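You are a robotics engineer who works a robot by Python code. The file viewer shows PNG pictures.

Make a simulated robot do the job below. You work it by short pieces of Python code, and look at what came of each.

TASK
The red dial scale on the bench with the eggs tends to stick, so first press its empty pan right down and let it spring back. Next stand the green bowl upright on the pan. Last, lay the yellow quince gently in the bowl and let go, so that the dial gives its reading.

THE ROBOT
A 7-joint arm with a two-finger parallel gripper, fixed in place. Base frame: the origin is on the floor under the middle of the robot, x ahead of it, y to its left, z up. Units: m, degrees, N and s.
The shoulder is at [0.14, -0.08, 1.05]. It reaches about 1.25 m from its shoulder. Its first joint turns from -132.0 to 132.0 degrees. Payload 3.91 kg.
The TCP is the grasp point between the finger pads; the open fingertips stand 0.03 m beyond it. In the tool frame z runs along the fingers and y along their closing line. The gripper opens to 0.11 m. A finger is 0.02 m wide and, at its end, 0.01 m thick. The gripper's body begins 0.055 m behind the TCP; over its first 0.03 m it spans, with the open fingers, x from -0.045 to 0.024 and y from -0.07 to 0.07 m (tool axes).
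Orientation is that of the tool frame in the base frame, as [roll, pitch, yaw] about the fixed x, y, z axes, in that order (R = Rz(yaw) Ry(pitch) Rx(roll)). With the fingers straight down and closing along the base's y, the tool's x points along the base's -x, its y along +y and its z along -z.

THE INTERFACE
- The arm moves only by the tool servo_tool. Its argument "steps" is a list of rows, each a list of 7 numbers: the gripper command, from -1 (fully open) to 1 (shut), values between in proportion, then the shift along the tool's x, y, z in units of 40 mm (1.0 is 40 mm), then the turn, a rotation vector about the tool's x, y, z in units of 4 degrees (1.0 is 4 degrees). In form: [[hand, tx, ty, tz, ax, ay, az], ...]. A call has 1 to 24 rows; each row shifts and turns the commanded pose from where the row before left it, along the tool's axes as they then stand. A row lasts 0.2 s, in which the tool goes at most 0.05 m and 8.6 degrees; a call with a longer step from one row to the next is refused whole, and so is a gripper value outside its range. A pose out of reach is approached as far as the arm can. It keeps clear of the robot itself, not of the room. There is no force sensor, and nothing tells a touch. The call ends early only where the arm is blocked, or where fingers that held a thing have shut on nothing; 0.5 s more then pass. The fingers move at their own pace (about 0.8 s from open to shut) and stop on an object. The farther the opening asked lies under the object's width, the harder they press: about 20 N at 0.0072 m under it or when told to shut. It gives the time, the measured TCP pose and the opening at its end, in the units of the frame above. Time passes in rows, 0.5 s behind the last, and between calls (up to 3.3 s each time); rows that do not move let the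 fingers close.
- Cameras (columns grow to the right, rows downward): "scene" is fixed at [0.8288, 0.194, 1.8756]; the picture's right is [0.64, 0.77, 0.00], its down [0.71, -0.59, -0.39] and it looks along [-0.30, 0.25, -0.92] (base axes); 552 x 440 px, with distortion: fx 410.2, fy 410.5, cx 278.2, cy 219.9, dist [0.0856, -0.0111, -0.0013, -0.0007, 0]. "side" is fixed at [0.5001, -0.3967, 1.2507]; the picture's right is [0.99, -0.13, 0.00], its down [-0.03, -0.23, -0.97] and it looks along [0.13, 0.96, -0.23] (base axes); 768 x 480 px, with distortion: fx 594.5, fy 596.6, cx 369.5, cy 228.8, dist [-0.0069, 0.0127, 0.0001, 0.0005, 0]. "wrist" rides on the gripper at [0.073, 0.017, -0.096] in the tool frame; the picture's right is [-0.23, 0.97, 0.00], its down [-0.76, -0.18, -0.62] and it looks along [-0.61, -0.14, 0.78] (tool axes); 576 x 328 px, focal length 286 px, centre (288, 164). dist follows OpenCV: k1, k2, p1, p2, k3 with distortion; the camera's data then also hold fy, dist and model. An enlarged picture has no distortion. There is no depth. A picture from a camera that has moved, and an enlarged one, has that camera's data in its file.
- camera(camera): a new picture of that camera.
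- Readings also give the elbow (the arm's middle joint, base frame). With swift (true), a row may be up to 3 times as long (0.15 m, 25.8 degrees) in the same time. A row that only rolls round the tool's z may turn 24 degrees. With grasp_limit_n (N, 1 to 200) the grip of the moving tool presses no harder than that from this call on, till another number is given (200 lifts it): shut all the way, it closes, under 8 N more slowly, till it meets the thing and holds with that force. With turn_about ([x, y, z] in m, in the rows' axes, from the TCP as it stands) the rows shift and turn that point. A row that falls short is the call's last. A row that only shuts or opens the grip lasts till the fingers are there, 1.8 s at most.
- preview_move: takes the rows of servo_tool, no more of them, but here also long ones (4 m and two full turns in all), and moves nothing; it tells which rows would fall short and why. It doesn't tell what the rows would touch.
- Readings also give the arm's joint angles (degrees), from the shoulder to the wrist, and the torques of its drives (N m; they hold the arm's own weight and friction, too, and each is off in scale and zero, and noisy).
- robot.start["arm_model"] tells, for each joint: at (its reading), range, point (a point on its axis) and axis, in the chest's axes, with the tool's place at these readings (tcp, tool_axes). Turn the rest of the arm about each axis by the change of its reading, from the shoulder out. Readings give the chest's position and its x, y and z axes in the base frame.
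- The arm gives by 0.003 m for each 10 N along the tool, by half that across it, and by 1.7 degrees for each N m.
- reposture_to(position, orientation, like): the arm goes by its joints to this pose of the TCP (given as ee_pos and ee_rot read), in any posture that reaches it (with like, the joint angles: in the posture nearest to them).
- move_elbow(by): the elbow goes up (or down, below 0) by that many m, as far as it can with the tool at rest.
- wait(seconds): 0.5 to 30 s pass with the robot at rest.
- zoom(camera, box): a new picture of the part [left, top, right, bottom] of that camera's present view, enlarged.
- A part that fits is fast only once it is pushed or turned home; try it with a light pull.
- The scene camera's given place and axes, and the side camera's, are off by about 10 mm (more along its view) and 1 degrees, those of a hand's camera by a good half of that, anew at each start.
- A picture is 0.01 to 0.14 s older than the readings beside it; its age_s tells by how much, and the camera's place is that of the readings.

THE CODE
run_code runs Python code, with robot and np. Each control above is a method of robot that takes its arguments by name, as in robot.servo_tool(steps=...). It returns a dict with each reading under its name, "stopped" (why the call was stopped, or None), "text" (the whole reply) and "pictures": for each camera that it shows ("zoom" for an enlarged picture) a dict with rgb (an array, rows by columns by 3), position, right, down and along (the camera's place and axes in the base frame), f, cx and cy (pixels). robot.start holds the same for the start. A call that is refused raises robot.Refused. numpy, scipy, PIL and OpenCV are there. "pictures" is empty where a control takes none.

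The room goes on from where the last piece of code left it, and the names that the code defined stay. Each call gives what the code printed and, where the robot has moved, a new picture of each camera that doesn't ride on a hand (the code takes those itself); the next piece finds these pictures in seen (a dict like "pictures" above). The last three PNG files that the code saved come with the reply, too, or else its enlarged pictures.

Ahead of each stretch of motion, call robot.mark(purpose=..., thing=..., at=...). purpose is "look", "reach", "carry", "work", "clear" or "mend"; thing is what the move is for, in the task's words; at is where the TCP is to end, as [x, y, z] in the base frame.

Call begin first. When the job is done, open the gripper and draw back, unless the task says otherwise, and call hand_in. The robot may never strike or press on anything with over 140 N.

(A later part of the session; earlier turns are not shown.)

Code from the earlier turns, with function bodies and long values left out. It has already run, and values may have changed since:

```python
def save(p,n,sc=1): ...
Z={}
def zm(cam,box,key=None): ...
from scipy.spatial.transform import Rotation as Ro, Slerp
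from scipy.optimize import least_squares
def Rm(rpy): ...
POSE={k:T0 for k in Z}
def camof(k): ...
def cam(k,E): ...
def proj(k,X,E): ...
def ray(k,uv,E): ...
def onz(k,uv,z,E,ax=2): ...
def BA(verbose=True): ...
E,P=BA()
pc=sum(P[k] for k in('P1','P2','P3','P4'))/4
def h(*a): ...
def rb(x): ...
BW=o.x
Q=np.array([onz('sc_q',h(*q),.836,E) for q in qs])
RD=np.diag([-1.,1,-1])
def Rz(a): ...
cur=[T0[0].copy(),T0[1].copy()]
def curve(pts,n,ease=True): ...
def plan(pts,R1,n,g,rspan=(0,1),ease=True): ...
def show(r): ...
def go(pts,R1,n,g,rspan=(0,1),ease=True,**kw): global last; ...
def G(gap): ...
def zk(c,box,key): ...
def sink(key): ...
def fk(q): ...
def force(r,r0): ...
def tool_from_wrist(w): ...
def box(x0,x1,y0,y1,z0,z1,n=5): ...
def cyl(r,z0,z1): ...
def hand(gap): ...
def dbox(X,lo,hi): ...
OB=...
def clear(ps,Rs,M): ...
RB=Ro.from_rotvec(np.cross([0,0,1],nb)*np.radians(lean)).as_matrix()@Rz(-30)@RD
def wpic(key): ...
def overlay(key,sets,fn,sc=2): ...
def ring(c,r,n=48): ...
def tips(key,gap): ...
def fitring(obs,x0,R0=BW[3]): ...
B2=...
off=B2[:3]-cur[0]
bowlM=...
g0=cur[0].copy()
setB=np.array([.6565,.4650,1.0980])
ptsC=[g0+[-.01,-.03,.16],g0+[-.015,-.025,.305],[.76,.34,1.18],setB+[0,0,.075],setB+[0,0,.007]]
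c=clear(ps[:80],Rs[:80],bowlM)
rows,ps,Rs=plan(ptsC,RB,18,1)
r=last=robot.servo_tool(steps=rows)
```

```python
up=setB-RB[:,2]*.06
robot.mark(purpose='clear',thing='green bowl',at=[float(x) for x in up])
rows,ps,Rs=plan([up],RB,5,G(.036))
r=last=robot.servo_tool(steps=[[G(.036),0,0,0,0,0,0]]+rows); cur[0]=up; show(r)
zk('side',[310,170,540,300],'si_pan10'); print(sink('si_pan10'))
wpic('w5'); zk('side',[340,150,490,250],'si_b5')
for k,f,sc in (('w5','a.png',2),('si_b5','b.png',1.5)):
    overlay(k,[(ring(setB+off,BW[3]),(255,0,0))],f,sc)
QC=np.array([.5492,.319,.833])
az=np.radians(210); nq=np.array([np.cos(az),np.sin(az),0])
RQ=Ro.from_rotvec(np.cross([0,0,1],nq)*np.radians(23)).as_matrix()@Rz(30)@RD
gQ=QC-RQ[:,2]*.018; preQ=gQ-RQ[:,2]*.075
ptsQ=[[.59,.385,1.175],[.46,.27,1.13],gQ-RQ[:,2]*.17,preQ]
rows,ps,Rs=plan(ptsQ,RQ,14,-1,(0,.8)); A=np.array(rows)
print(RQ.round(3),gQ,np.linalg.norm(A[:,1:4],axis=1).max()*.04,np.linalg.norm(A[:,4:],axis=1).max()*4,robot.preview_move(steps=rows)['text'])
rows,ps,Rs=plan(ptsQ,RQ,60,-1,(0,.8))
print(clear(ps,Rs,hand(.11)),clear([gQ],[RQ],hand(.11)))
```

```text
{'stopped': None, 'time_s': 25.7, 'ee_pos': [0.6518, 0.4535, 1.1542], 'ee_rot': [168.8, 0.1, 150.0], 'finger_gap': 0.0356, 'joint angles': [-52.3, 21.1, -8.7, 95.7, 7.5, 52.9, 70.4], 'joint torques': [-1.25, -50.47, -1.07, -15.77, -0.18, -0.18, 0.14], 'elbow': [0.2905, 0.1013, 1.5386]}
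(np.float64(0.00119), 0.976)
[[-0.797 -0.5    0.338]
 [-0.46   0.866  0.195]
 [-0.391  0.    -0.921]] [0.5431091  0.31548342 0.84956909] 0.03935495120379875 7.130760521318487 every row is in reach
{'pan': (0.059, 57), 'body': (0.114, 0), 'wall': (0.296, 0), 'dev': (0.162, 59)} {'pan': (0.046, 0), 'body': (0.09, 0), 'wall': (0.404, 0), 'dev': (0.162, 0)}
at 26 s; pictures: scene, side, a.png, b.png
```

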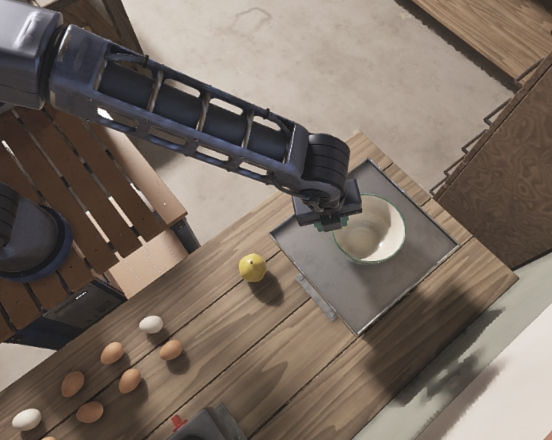

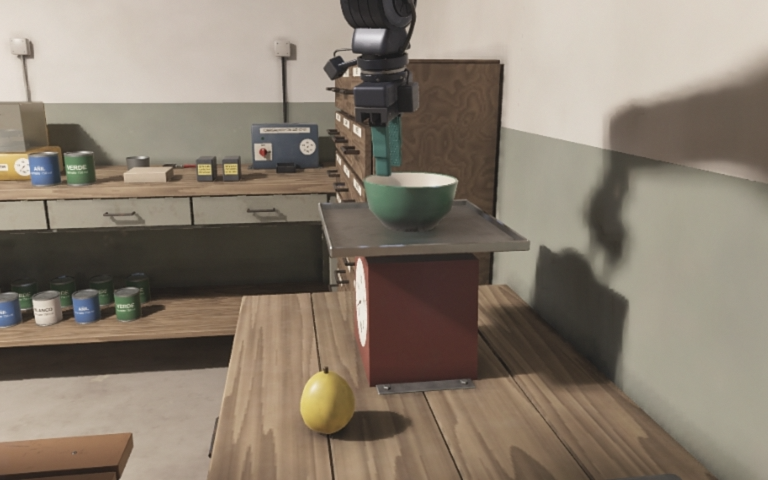

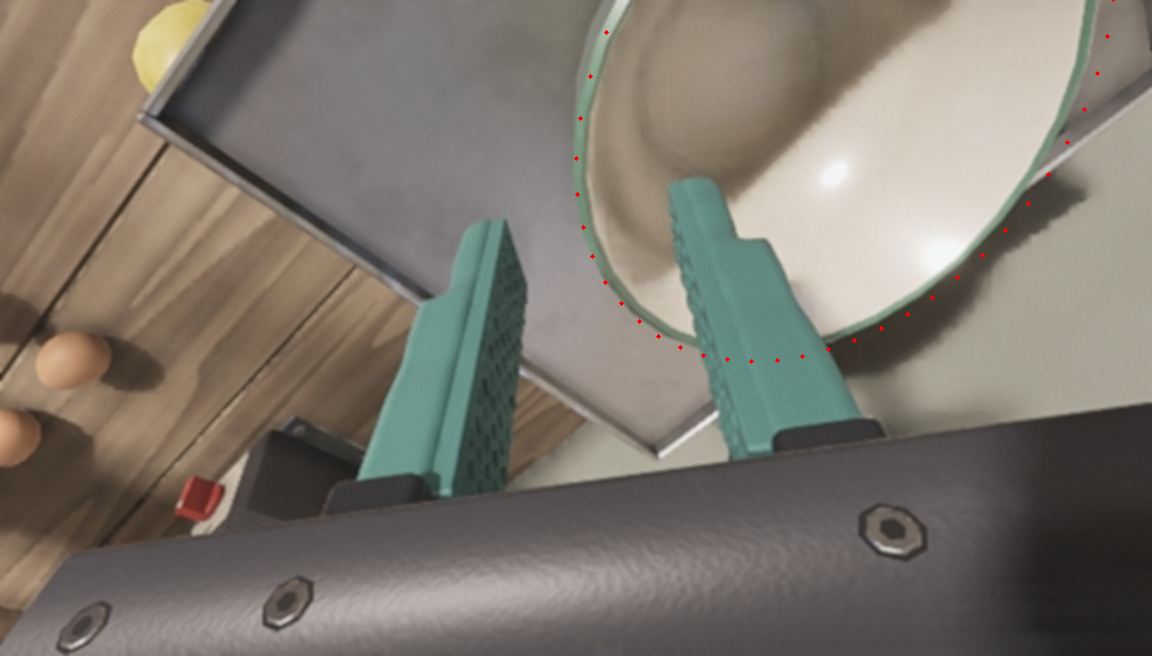

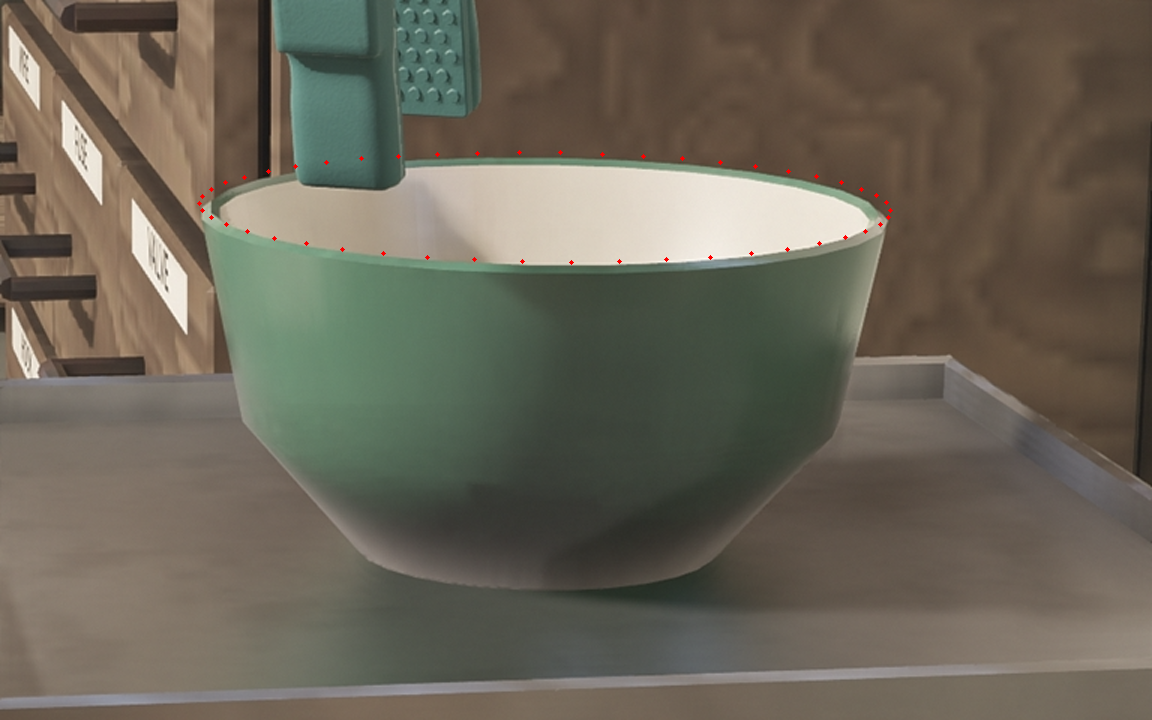

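```python
robot.mark(purpose='reach',thing='yellow quince',at=[float(x) for x in gQ])
r=go(ptsQ,RQ,14,lambda u:G(.036) if u<.12 else -1,(0,.8))
wpic('w6'); zk('side',[240,290,420,450],'si_q1'); zk('scene',[315,180,425,280],'sc_b6')
for k,f,sc in (('w6','a.png',2),('si_q1','b.png',1.5)):
    overlay(k,[(Q*[1,1,0]+[0,0,.834],(255,0,0)),(P['stem'],(0,0,255)),(tips(k,r['finger_gap']),(255,255,0))],f,sc)
save(Z['sc_b6'],'c.png',2)
```

```text
{'stopped': None, 'time_s': 28.8, 'ee_pos': [0.5202, 0.2982, 0.9168], 'ee_rot': [179.9, 23.1, -150.0], 'finger_gap': 0.1099, 'joint angles': [-63.0, 20.0, -17.3, 137.5, -36.6, 1.6, 54.2], 'joint torques': [-2.08, -39.0, -2.28, -8.07, -0.04, -0.28, 0.16], 'elbow': [0.2527, 0.115, 1.5456]}
cmd [0.5177 0.3008 0.9186] err [ 0.0025 -0.0026 -0.0018] [ 0.13 -0.04  0.04]
at 29 s; pictures: scene, side, a.png, b.png, c.png
```

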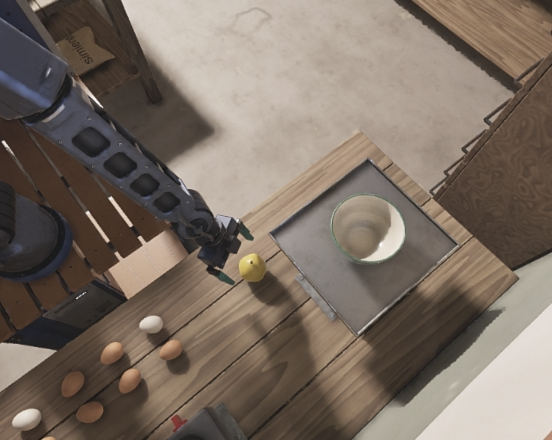

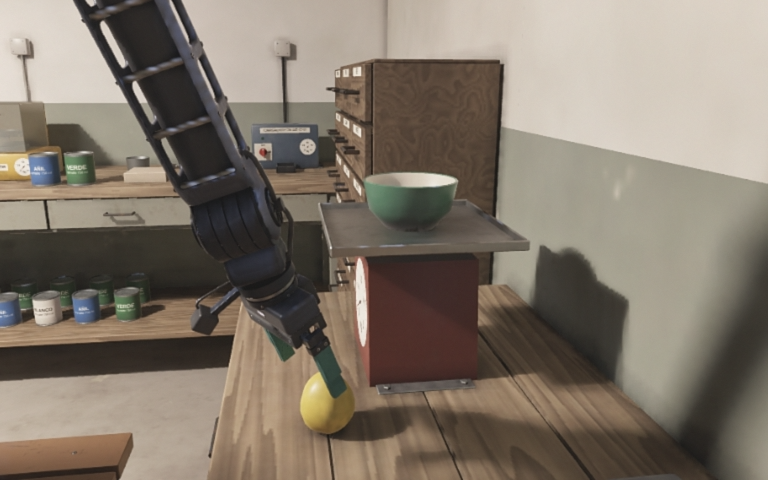

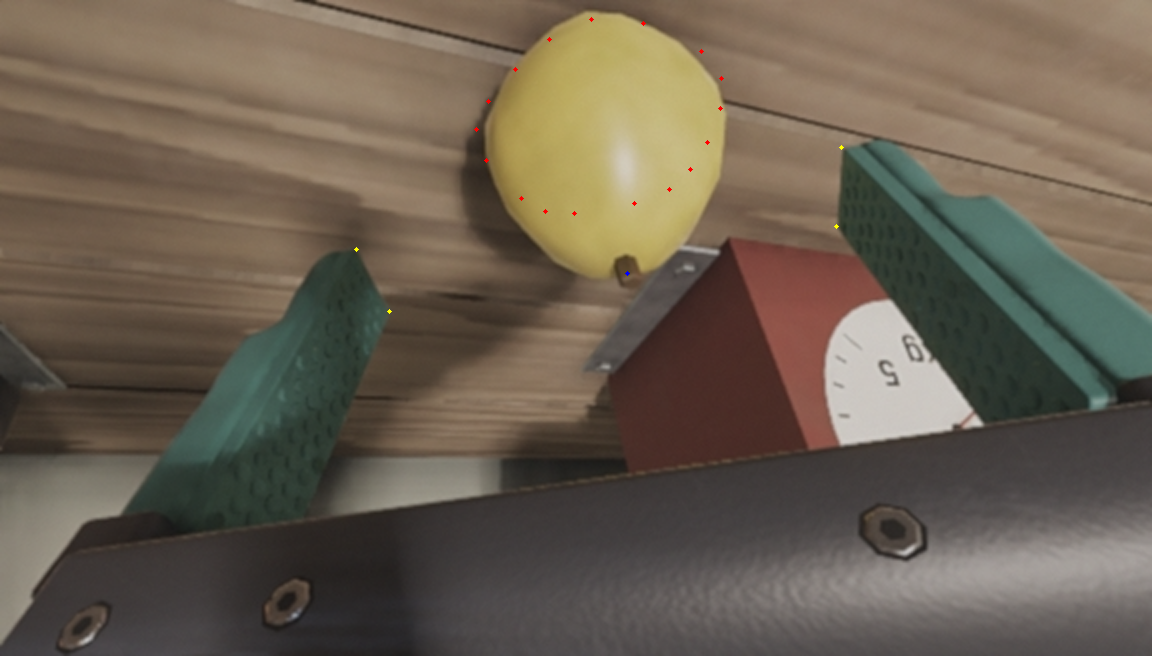

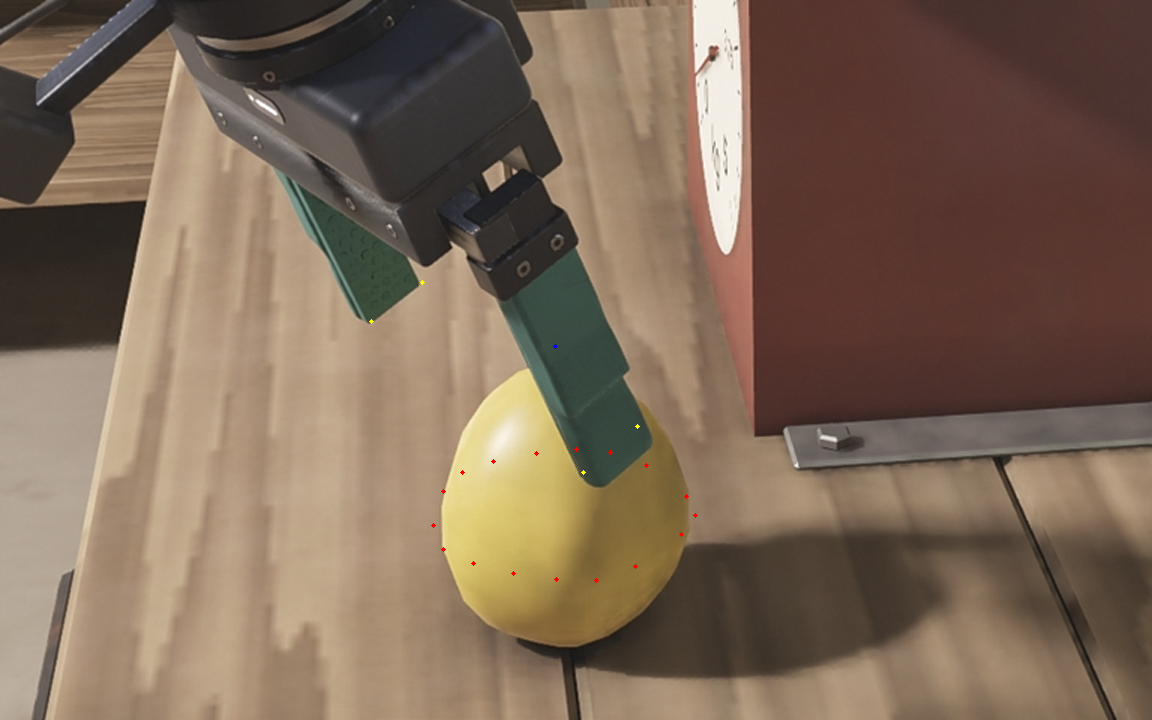

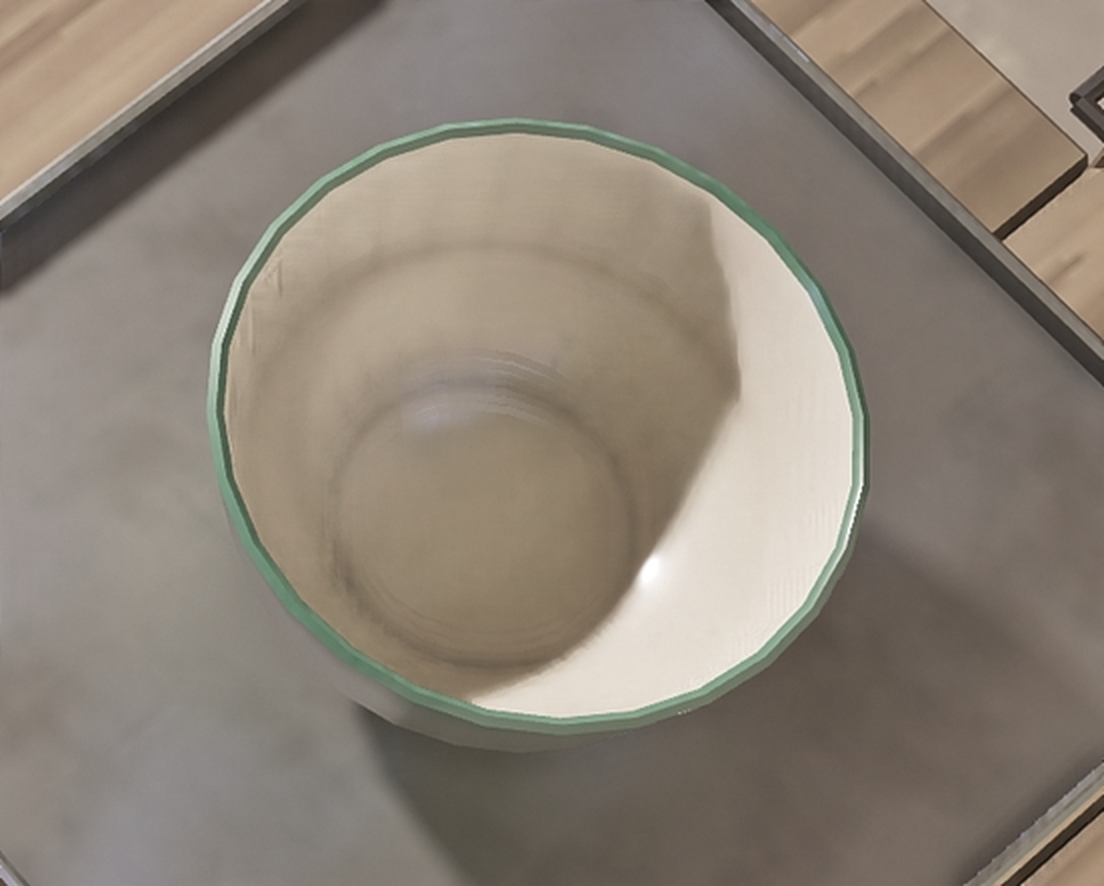

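```python
pts6=[(515,118),(445,124),(378,144),(318,178),(268,225),(233,281),(213,342),(207,410),(214,475),(240,548),(286,612),(343,664),(410,702),(485,726),(560,735),(635,728),(705,707),(768,668),(817,615),(852,553),(869,487),(870,418),(855,348),(823,284),(778,226),(722,180),(660,146),(588,124)]
Xs=np.array([onz('sc_b6',h(*q),1.0995,E) for q in pts6])
o=least_squares(lambda x:np.linalg.norm(Xs[:,:2]-x[:2],axis=1)-x[2],[.7,.52,.075]);print('bowl on pan',o.x);BC=o.x[:2]
for z in (1.028,1.031,1.034):
    Xs=np.array([onz('sc_b6',h(*q),z,E) for q in [(333,520),(634,530),(485,383),(490,666),(375,420),(590,425),(380,625)]]);print(z,least_squares(lambda x:np.linalg.norm(Xs[:,:2]-x[:2],axis=1)-x[2],[.7,.52,.04]).x)
e=(POSE['w6'][0]+np.array(r['ee_pos']))/2-cur[0]; print('err',e)
gQ2=gQ-.6*e
rows,ps,Rs=plan([gQ2],RQ,6,lambda u:-1 if u<.8 else G(.098))
t=robot.preview_move(steps=rows)['text'];print(t);assert 'every row' in t
rows+=[[1,0,0,0,0,0,0]]
r=last=robot.servo_tool(steps=rows,grasp_limit_n=14); cur[0]=ps[-1]; show(r); print(gQ)
wpic('w7'); zk('side',[240,290,420,450],'si_q2'); zk('scene',[200,215,300,305],'sc_q2')
for k,f,sc in (('w7','a.png',2),('si_q2','b.png',1.5),('sc_q2','c.png',1.5)):
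    overlay(k,[(Q*[1,1,0]+[0,0,.834],(255,0,0)),(P['stem'],(0,0,255)),(tips(k,r['finger_gap']),(255,255,0))],f,sc)
```

```text
bowl on pan [0.6986174  0.51997052 0.07541272]
1.028 [0.69918701 0.52025156 0.03712887]
1.031 [0.69962552 0.51909928 0.03699696]
1.034 [0.70006404 0.51794699 0.03686504]
err [ 0.00299131 -0.00237209 -0.00111245]
every row is in reach
{'stopped': None, 'time_s': 31.4, 'ee_pos': [0.5424, 0.3166, 0.8497], 'ee_rot': [179.9, 22.9, -149.9], 'finger_gap': 0.0702, 'joint angles': [-65.7, 30.5, -21.2, 134.2, -34.3, -6.0, 54.0], 'joint torques': [-2.23, -44.96, -3.71, -7.09, 0.08, -0.35, 0.08], 'elbow': [0.2821, 0.1952, 1.4971]}
[0.5431091  0.31548342 0.84956909]
at 31 s; pictures: scene, side, a.png, b.png, c.png
```

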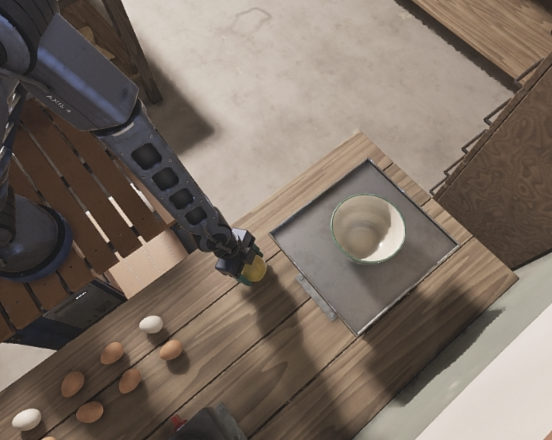

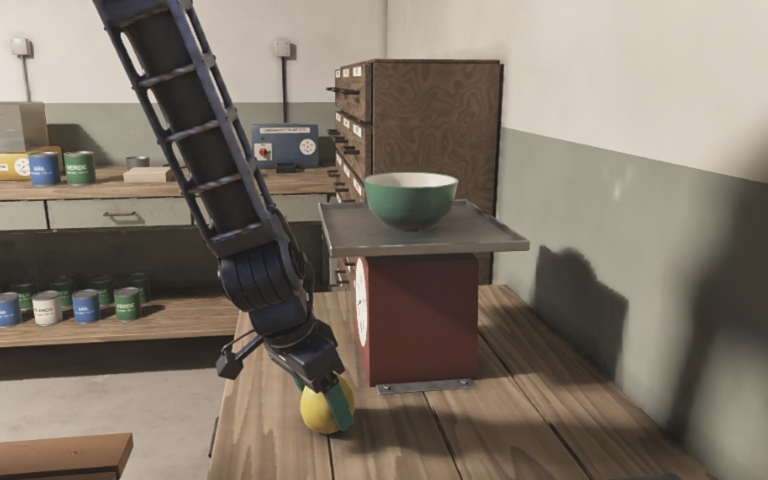

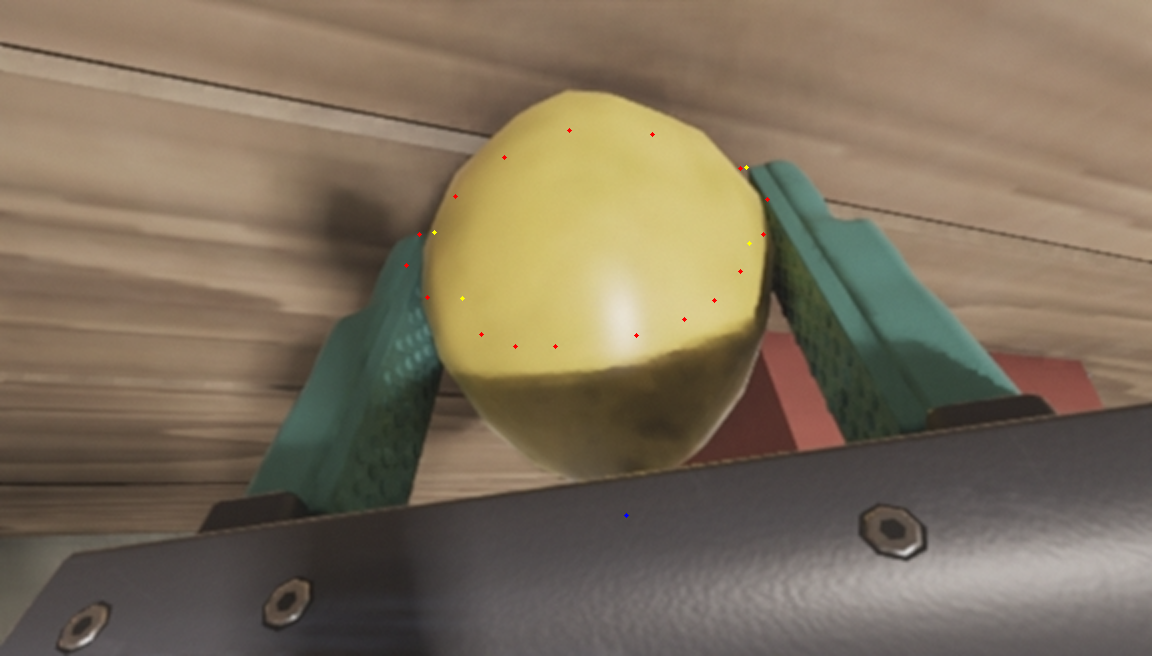

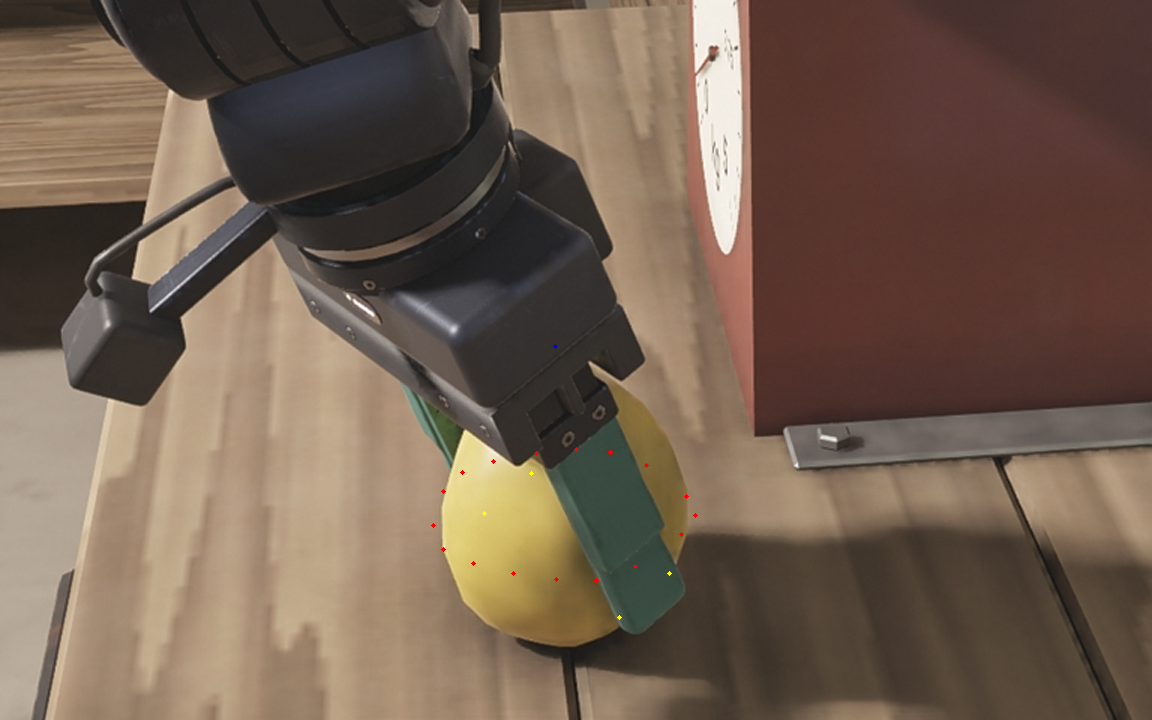

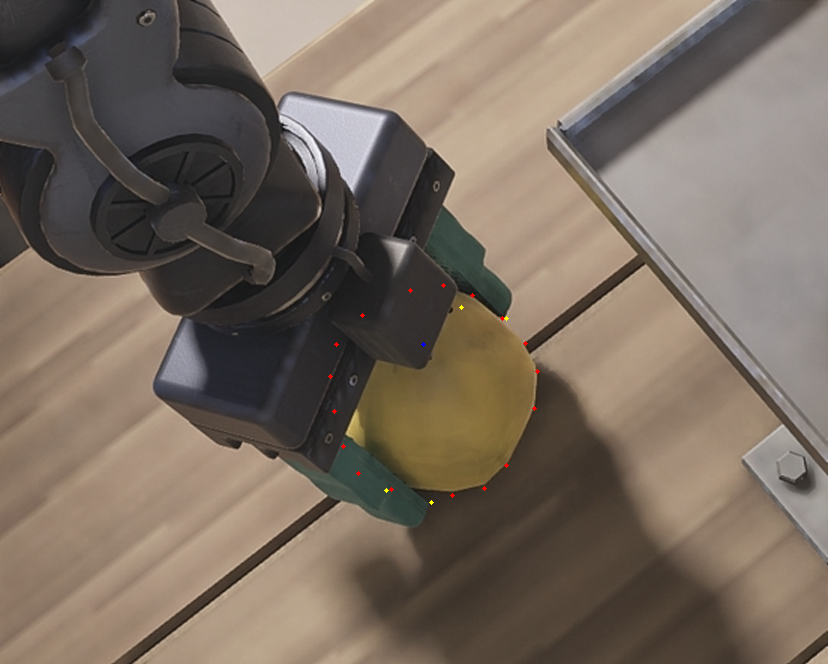

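```python
q0=cur[0].copy(); qm=(POSE['w7'][0]+np.array(r['ee_pos']))/2; offQ=QC-qm; print(qm,offQ)
setQ=np.array([BC[0]+.0005-offQ[0],BC[1]-.0005-offQ[1],qm[2]+1.0293-.7998-.001]); print(setQ)
robot.mark(purpose='carry',thing='yellow quince into the green bowl',at=[float(x) for x in setQ])
r=go([q0+[0,0,.02],q0+[-.016,-.012,.055]],RQ,5,1)
wpic('w8'); save(Z['w8'],'a.png',2)
qM=np.vstack([ring(offQ+[0,0,dz],rr,16) for dz,rr in((-.033,.015),(-.02,.032),(0,.039),(.025,.032),(.045,.017),(.055,.004))])@RQ
ptsD=[q0+[-.05,-.035,.15],q0+[-.065,-.03,.31],[.60,.41,1.215],setQ+[0,0,.14],setQ+[0,0,.075],setQ+[0,0,.016]]
rows,ps,Rs=plan(ptsD,RQ,20,1); print(np.linalg.norm(np.array(rows)[:,1:4],axis=1).round(2)*40,robot.preview_move(steps=rows)['text'])
rows,ps,Rs=plan(ptsD,RQ,100,1); print(clear(ps,Rs,hand(.072)),clear(ps[:70],Rs[:70],qM))
from scipy.spatial import cKDTree
tr=cKDTree(np.vstack([ring([*BC,1.0257+z],np.interp(z,[.004,.032,.074],[.037,.063,.072]),120) for z in np.linspace(.004,.074,36)]))
print([round(tr.query(p+hand(.072)@RQ.T)[0].min(),3) for p in list(ps[40::4])+[setQ]]);print([round(tr.query(p+qM@RQ.T)[0].min(),3) for p in ps[40::4]])
```

```text
[0.54208948 0.31696702 0.85014631] [ 0.00711052  0.00203298 -0.01714631]
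[0.69200688 0.51743753 1.07864631]
{'stopped': None, 'time_s': 32.8, 'ee_pos': [0.527, 0.3047, 0.9037], 'ee_rot': [179.9, 22.9, -149.9], 'finger_gap': 0.0699, 'joint angles': [-62.7, 22.1, -17.2, 136.4, -35.1, 0.7, 52.9], 'joint torques': [-1.83, -40.88, -2.07, -8.75, -0.08, -0.16, 0.12], 'elbow': [0.2622, 0.13, 1.5348]}
cmd [0.5253 0.3049 0.9052] err [ 0.0017 -0.0002 -0.0015] [0.03 0.13 0.14]
[ 6.4 18.4 28.8 36.  40.  40.4 40.4 40.4 40.4 40.4 40.4 40.4 40.4 40.4 37.6 34.  28.8 21.6 13.6  4.4] every row is in reach
{'pan': (0.025, 99), 'body': (0.063, 99), 'wall': (0.265, 99), 'dev': (0.161, 5)} {'pan': (0.059, 24), 'body': (0.089, 0), 'wall': (0.294, 69), 'dev': (0.192, 16)}
[np.float64(0.175), np.float64(0.156), np.float64(0.136), np.float64(0.117), np.float64(0.101), np.float64(0.092), np.float64(0.084), np.float64(0.081), np.float64(0.073), np.float64(0.054), np.float64(0.033), np.float64(0.021), np.float64(0.017), np.float64(0.014), np.float64(0.013), np.float64(0.002)]
[np.float64(0.162), np.float64(0.144), np.float64(0.123), np.float64(0.101), np.float64(0.084), np.float64(0.07), np.float64(0.064), np.float64(0.063), np.float64(0.062), np.float64(0.056), np.float64(0.043), np.float64(0.037), np.float64(0.031), np.float64(0.028), np.float64(0.023)]
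at 33 s; pictures: scene, side, a.png
```

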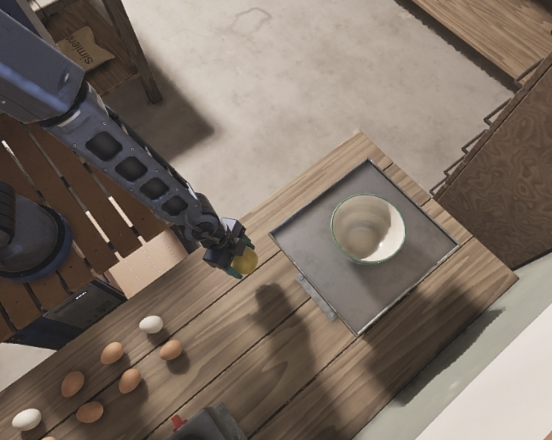

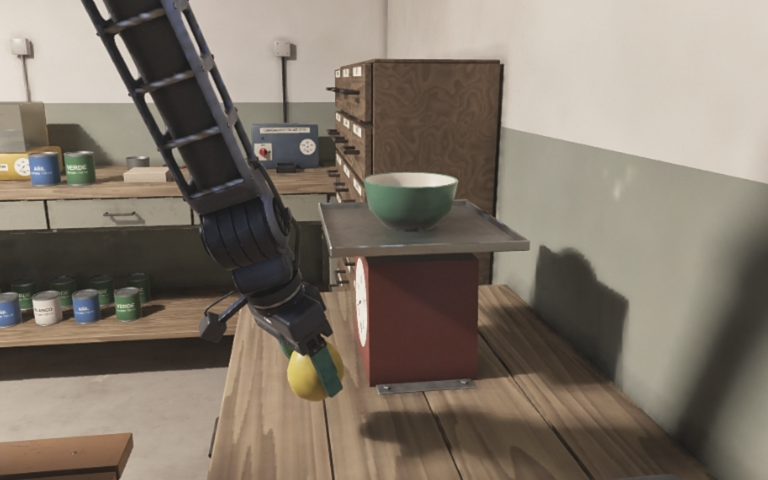

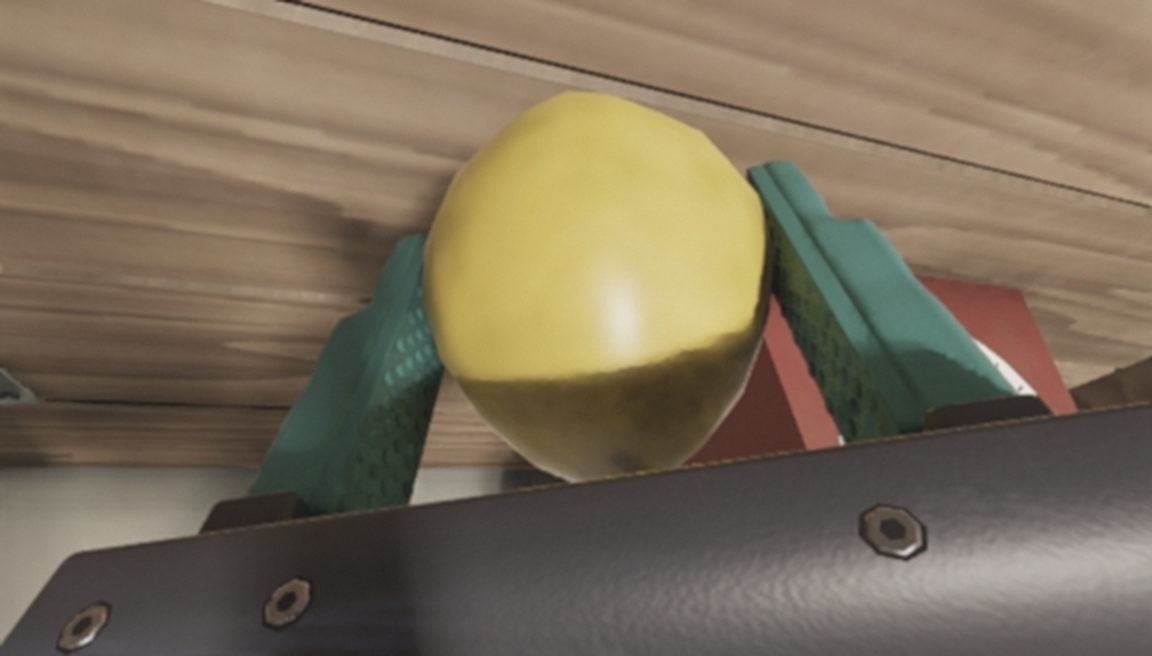

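```python
r=go(ptsD,RQ,20,1)
zk('side',[310,170,540,300],'si_pan11'); print(sink('si_pan11'))
wpic('w9'); zk('side',[330,130,490,245],'si_q3'); zk('scene',[315,180,425,280],'sc_q3'); print(POSE['w9'][0])
for k,f,sc in (('w9','a.png',2),('si_q3','b.png',1.5),('sc_q3','c.png',2)):
    overlay(k,[(ring([*BC,1.0995],BW[3]),(255,0,0)),(tips(k,r['finger_gap']),(255,255,0))],f,sc)
```

```text
{'stopped': None, 'time_s': 37.1, 'ee_pos': [0.6914, 0.5162, 1.095], 'ee_rot': [179.8, 22.9, -150.0], 'finger_gap': 0.0699, 'joint angles': [-50.6, 27.4, -2.2, 94.4, -10.1, 36.9, 25.7], 'joint torques': [-1.17, -59.7, -0.73, -15.69, -0.39, -0.65, 0.18], 'elbow': [0.3263, 0.1416, 1.5115]}
cmd [0.692  0.5174 1.0946] err [-0.0006 -0.0012  0.0004] [0.11 0.18 0.08]
(np.float64(0.00119), 0.976)
[0.69436979 0.51652762 1.09687743]
at 37 s; pictures: scene, side, a.png, b.png, c.png
```

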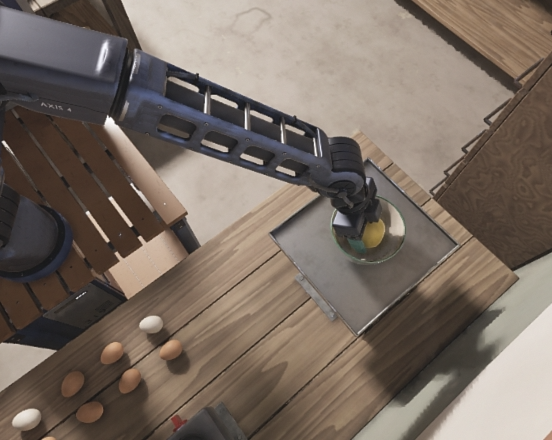

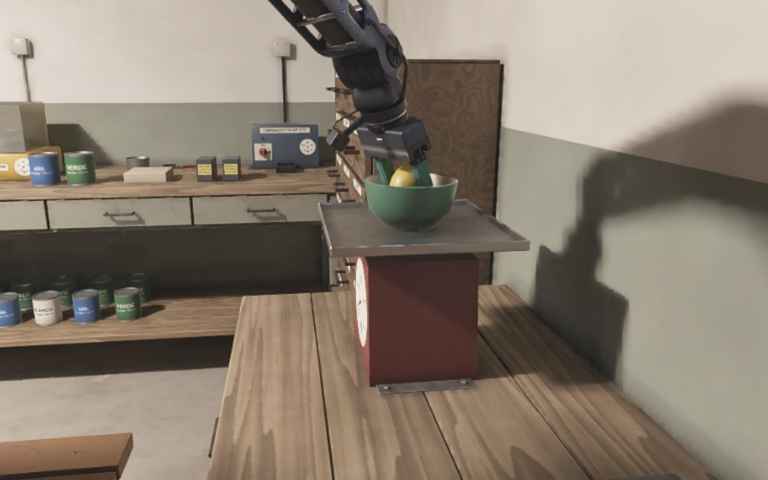

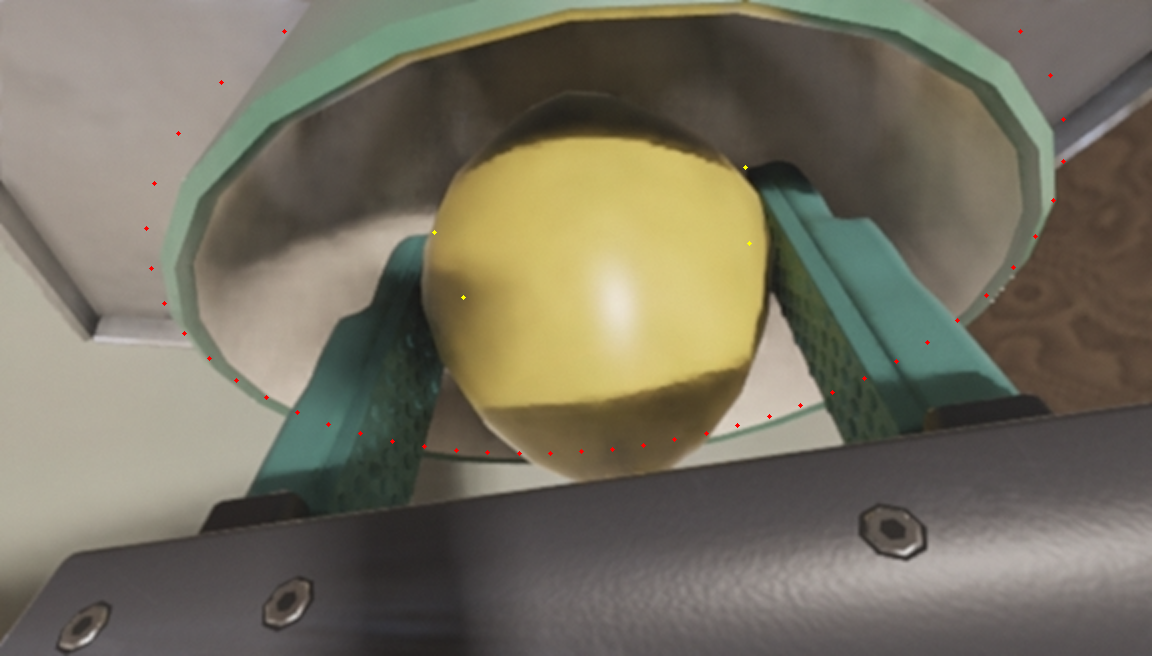

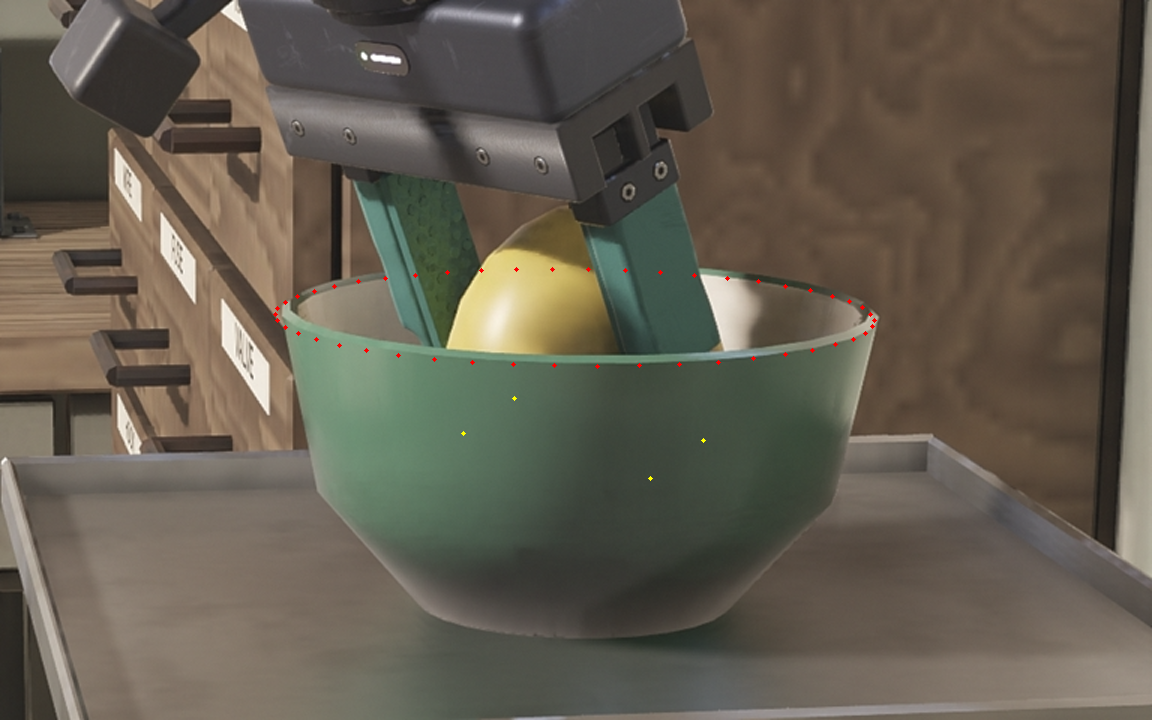

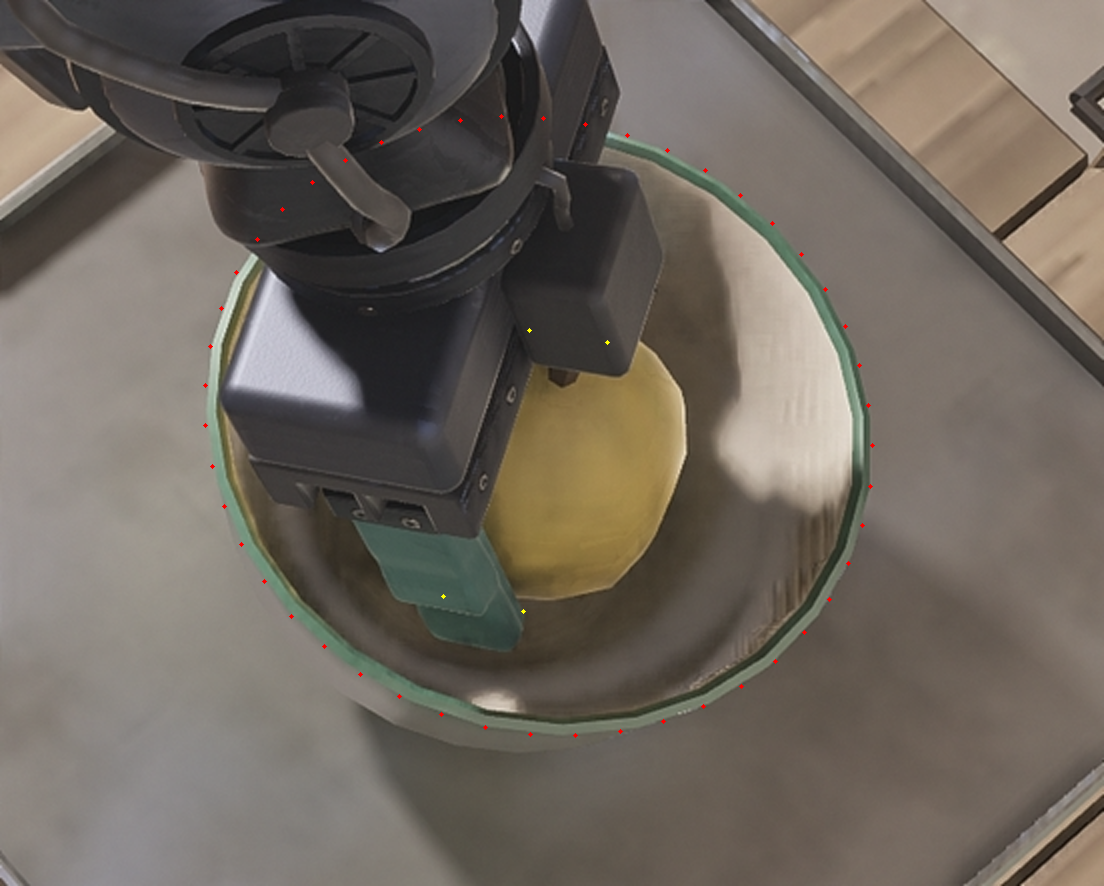

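```python
setQ2=setQ+RQ[:,1]*.0012+[0,0,-.0008]
r=go([setQ2],RQ,6,1)
zk('side',[310,170,540,300],'si_pan12'); print(sink('si_pan12'))
save(wpic('w10'),'a.png',1.5)
a=zk('side',[330,230,430,350],'si_d5'); save(a,'b.png',1.5)
```

```text
{'stopped': None, 'time_s': 38.6, 'ee_pos': [0.6915, 0.5173, 1.079], 'ee_rot': [179.8, 22.9, -150.0], 'finger_gap': 0.0699, 'joint angles': [-50.8, 28.4, -2.4, 94.9, -10.4, 35.4, 26.2], 'joint torques': [-1.69, -58.36, -1.03, -15.3, -0.17, -0.54, 0.1], 'elbow': [0.3287, 0.1476, 1.504]}
cmd [0.6914 0.5185 1.0778] err [ 0.0001 -0.0012  0.0012] [0.11 0.18 0.08]
(np.float64(0.00167), 0.984)
at 39 s; pictures: scene, side, a.png, b.png
```

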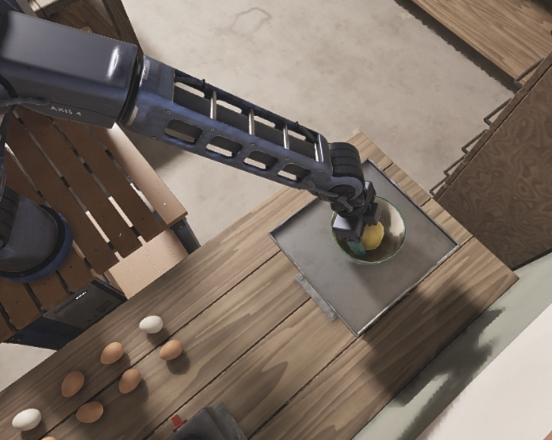

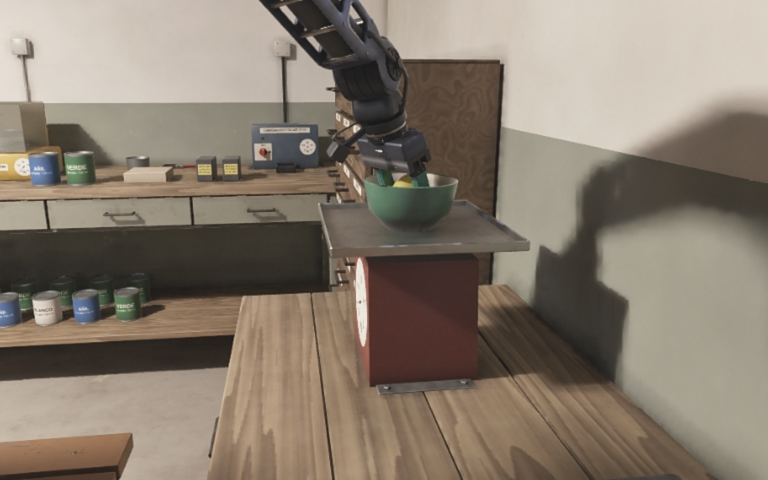

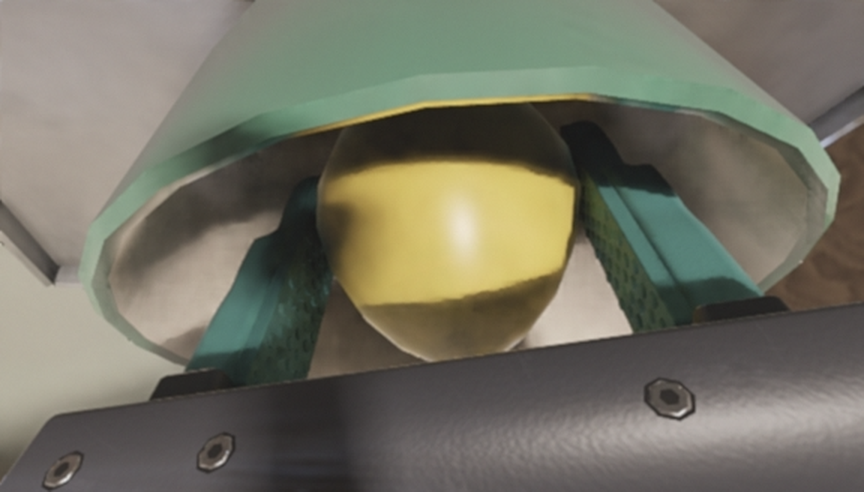

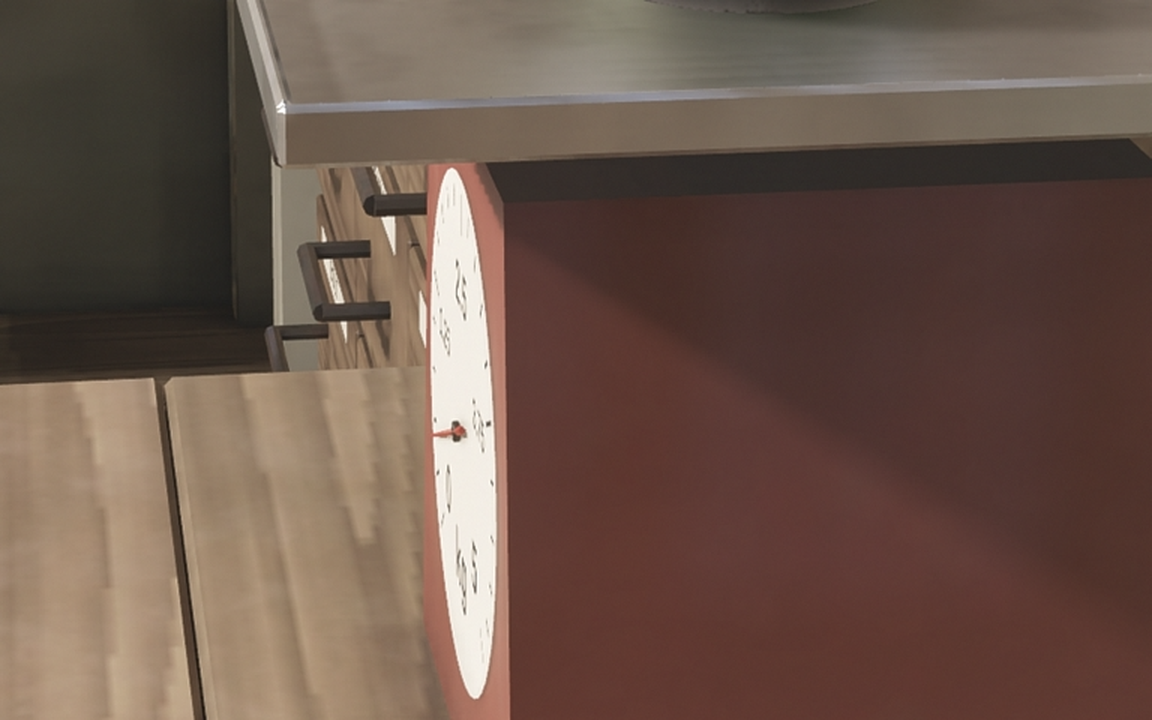

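```python
end=np.array([.60,.465,1.25]); c0=cur[0].copy()
robot.mark(purpose='clear',thing='yellow quince',at=[float(x) for x in end])
rows,ps,Rs=plan([c0+[-.008,-.005,.05],c0+[-.025,-.015,.12],end],RQ,10,1)
for row,p in zip(rows,ps): row[0]=G(.080) if p[2]-c0[2]<.03 else (G(.088) if p[2]-c0[2]<.10 else -1)
rows=[[G(.080),0,0,0,0,0,0]]+rows
r=last=robot.servo_tool(steps=rows); cur[0]=end; show(r)
zk('side',[310,170,540,300],'si_pan13'); print(sink('si_pan13'))
save(wpic('w11'),'a.png',1.5)
save(zk('side',[330,250,430,350],'si_d6'),'b.png',1.5)
save(zk('scene',[260,150,470,345],'sc_end'),'c.png',1.5)
```

```text
{'stopped': None, 'time_s': 41.4, 'ee_pos': [0.6017, 0.4638, 1.2475], 'ee_rot': [179.8, 22.9, -149.9], 'finger_gap': 0.11, 'joint angles': [-52.8, 11.9, -0.9, 98.6, -10.8, 48.5, 27.6], 'joint torques': [-2.63, -41.81, -0.35, -15.48, -0.35, -0.22, 0.19], 'elbow': [0.2333, 0.0424, 1.5719]}
(np.float64(0.00215), 0.985)
at 41 s; pictures: scene, side, a.png, b.png, c.png
```

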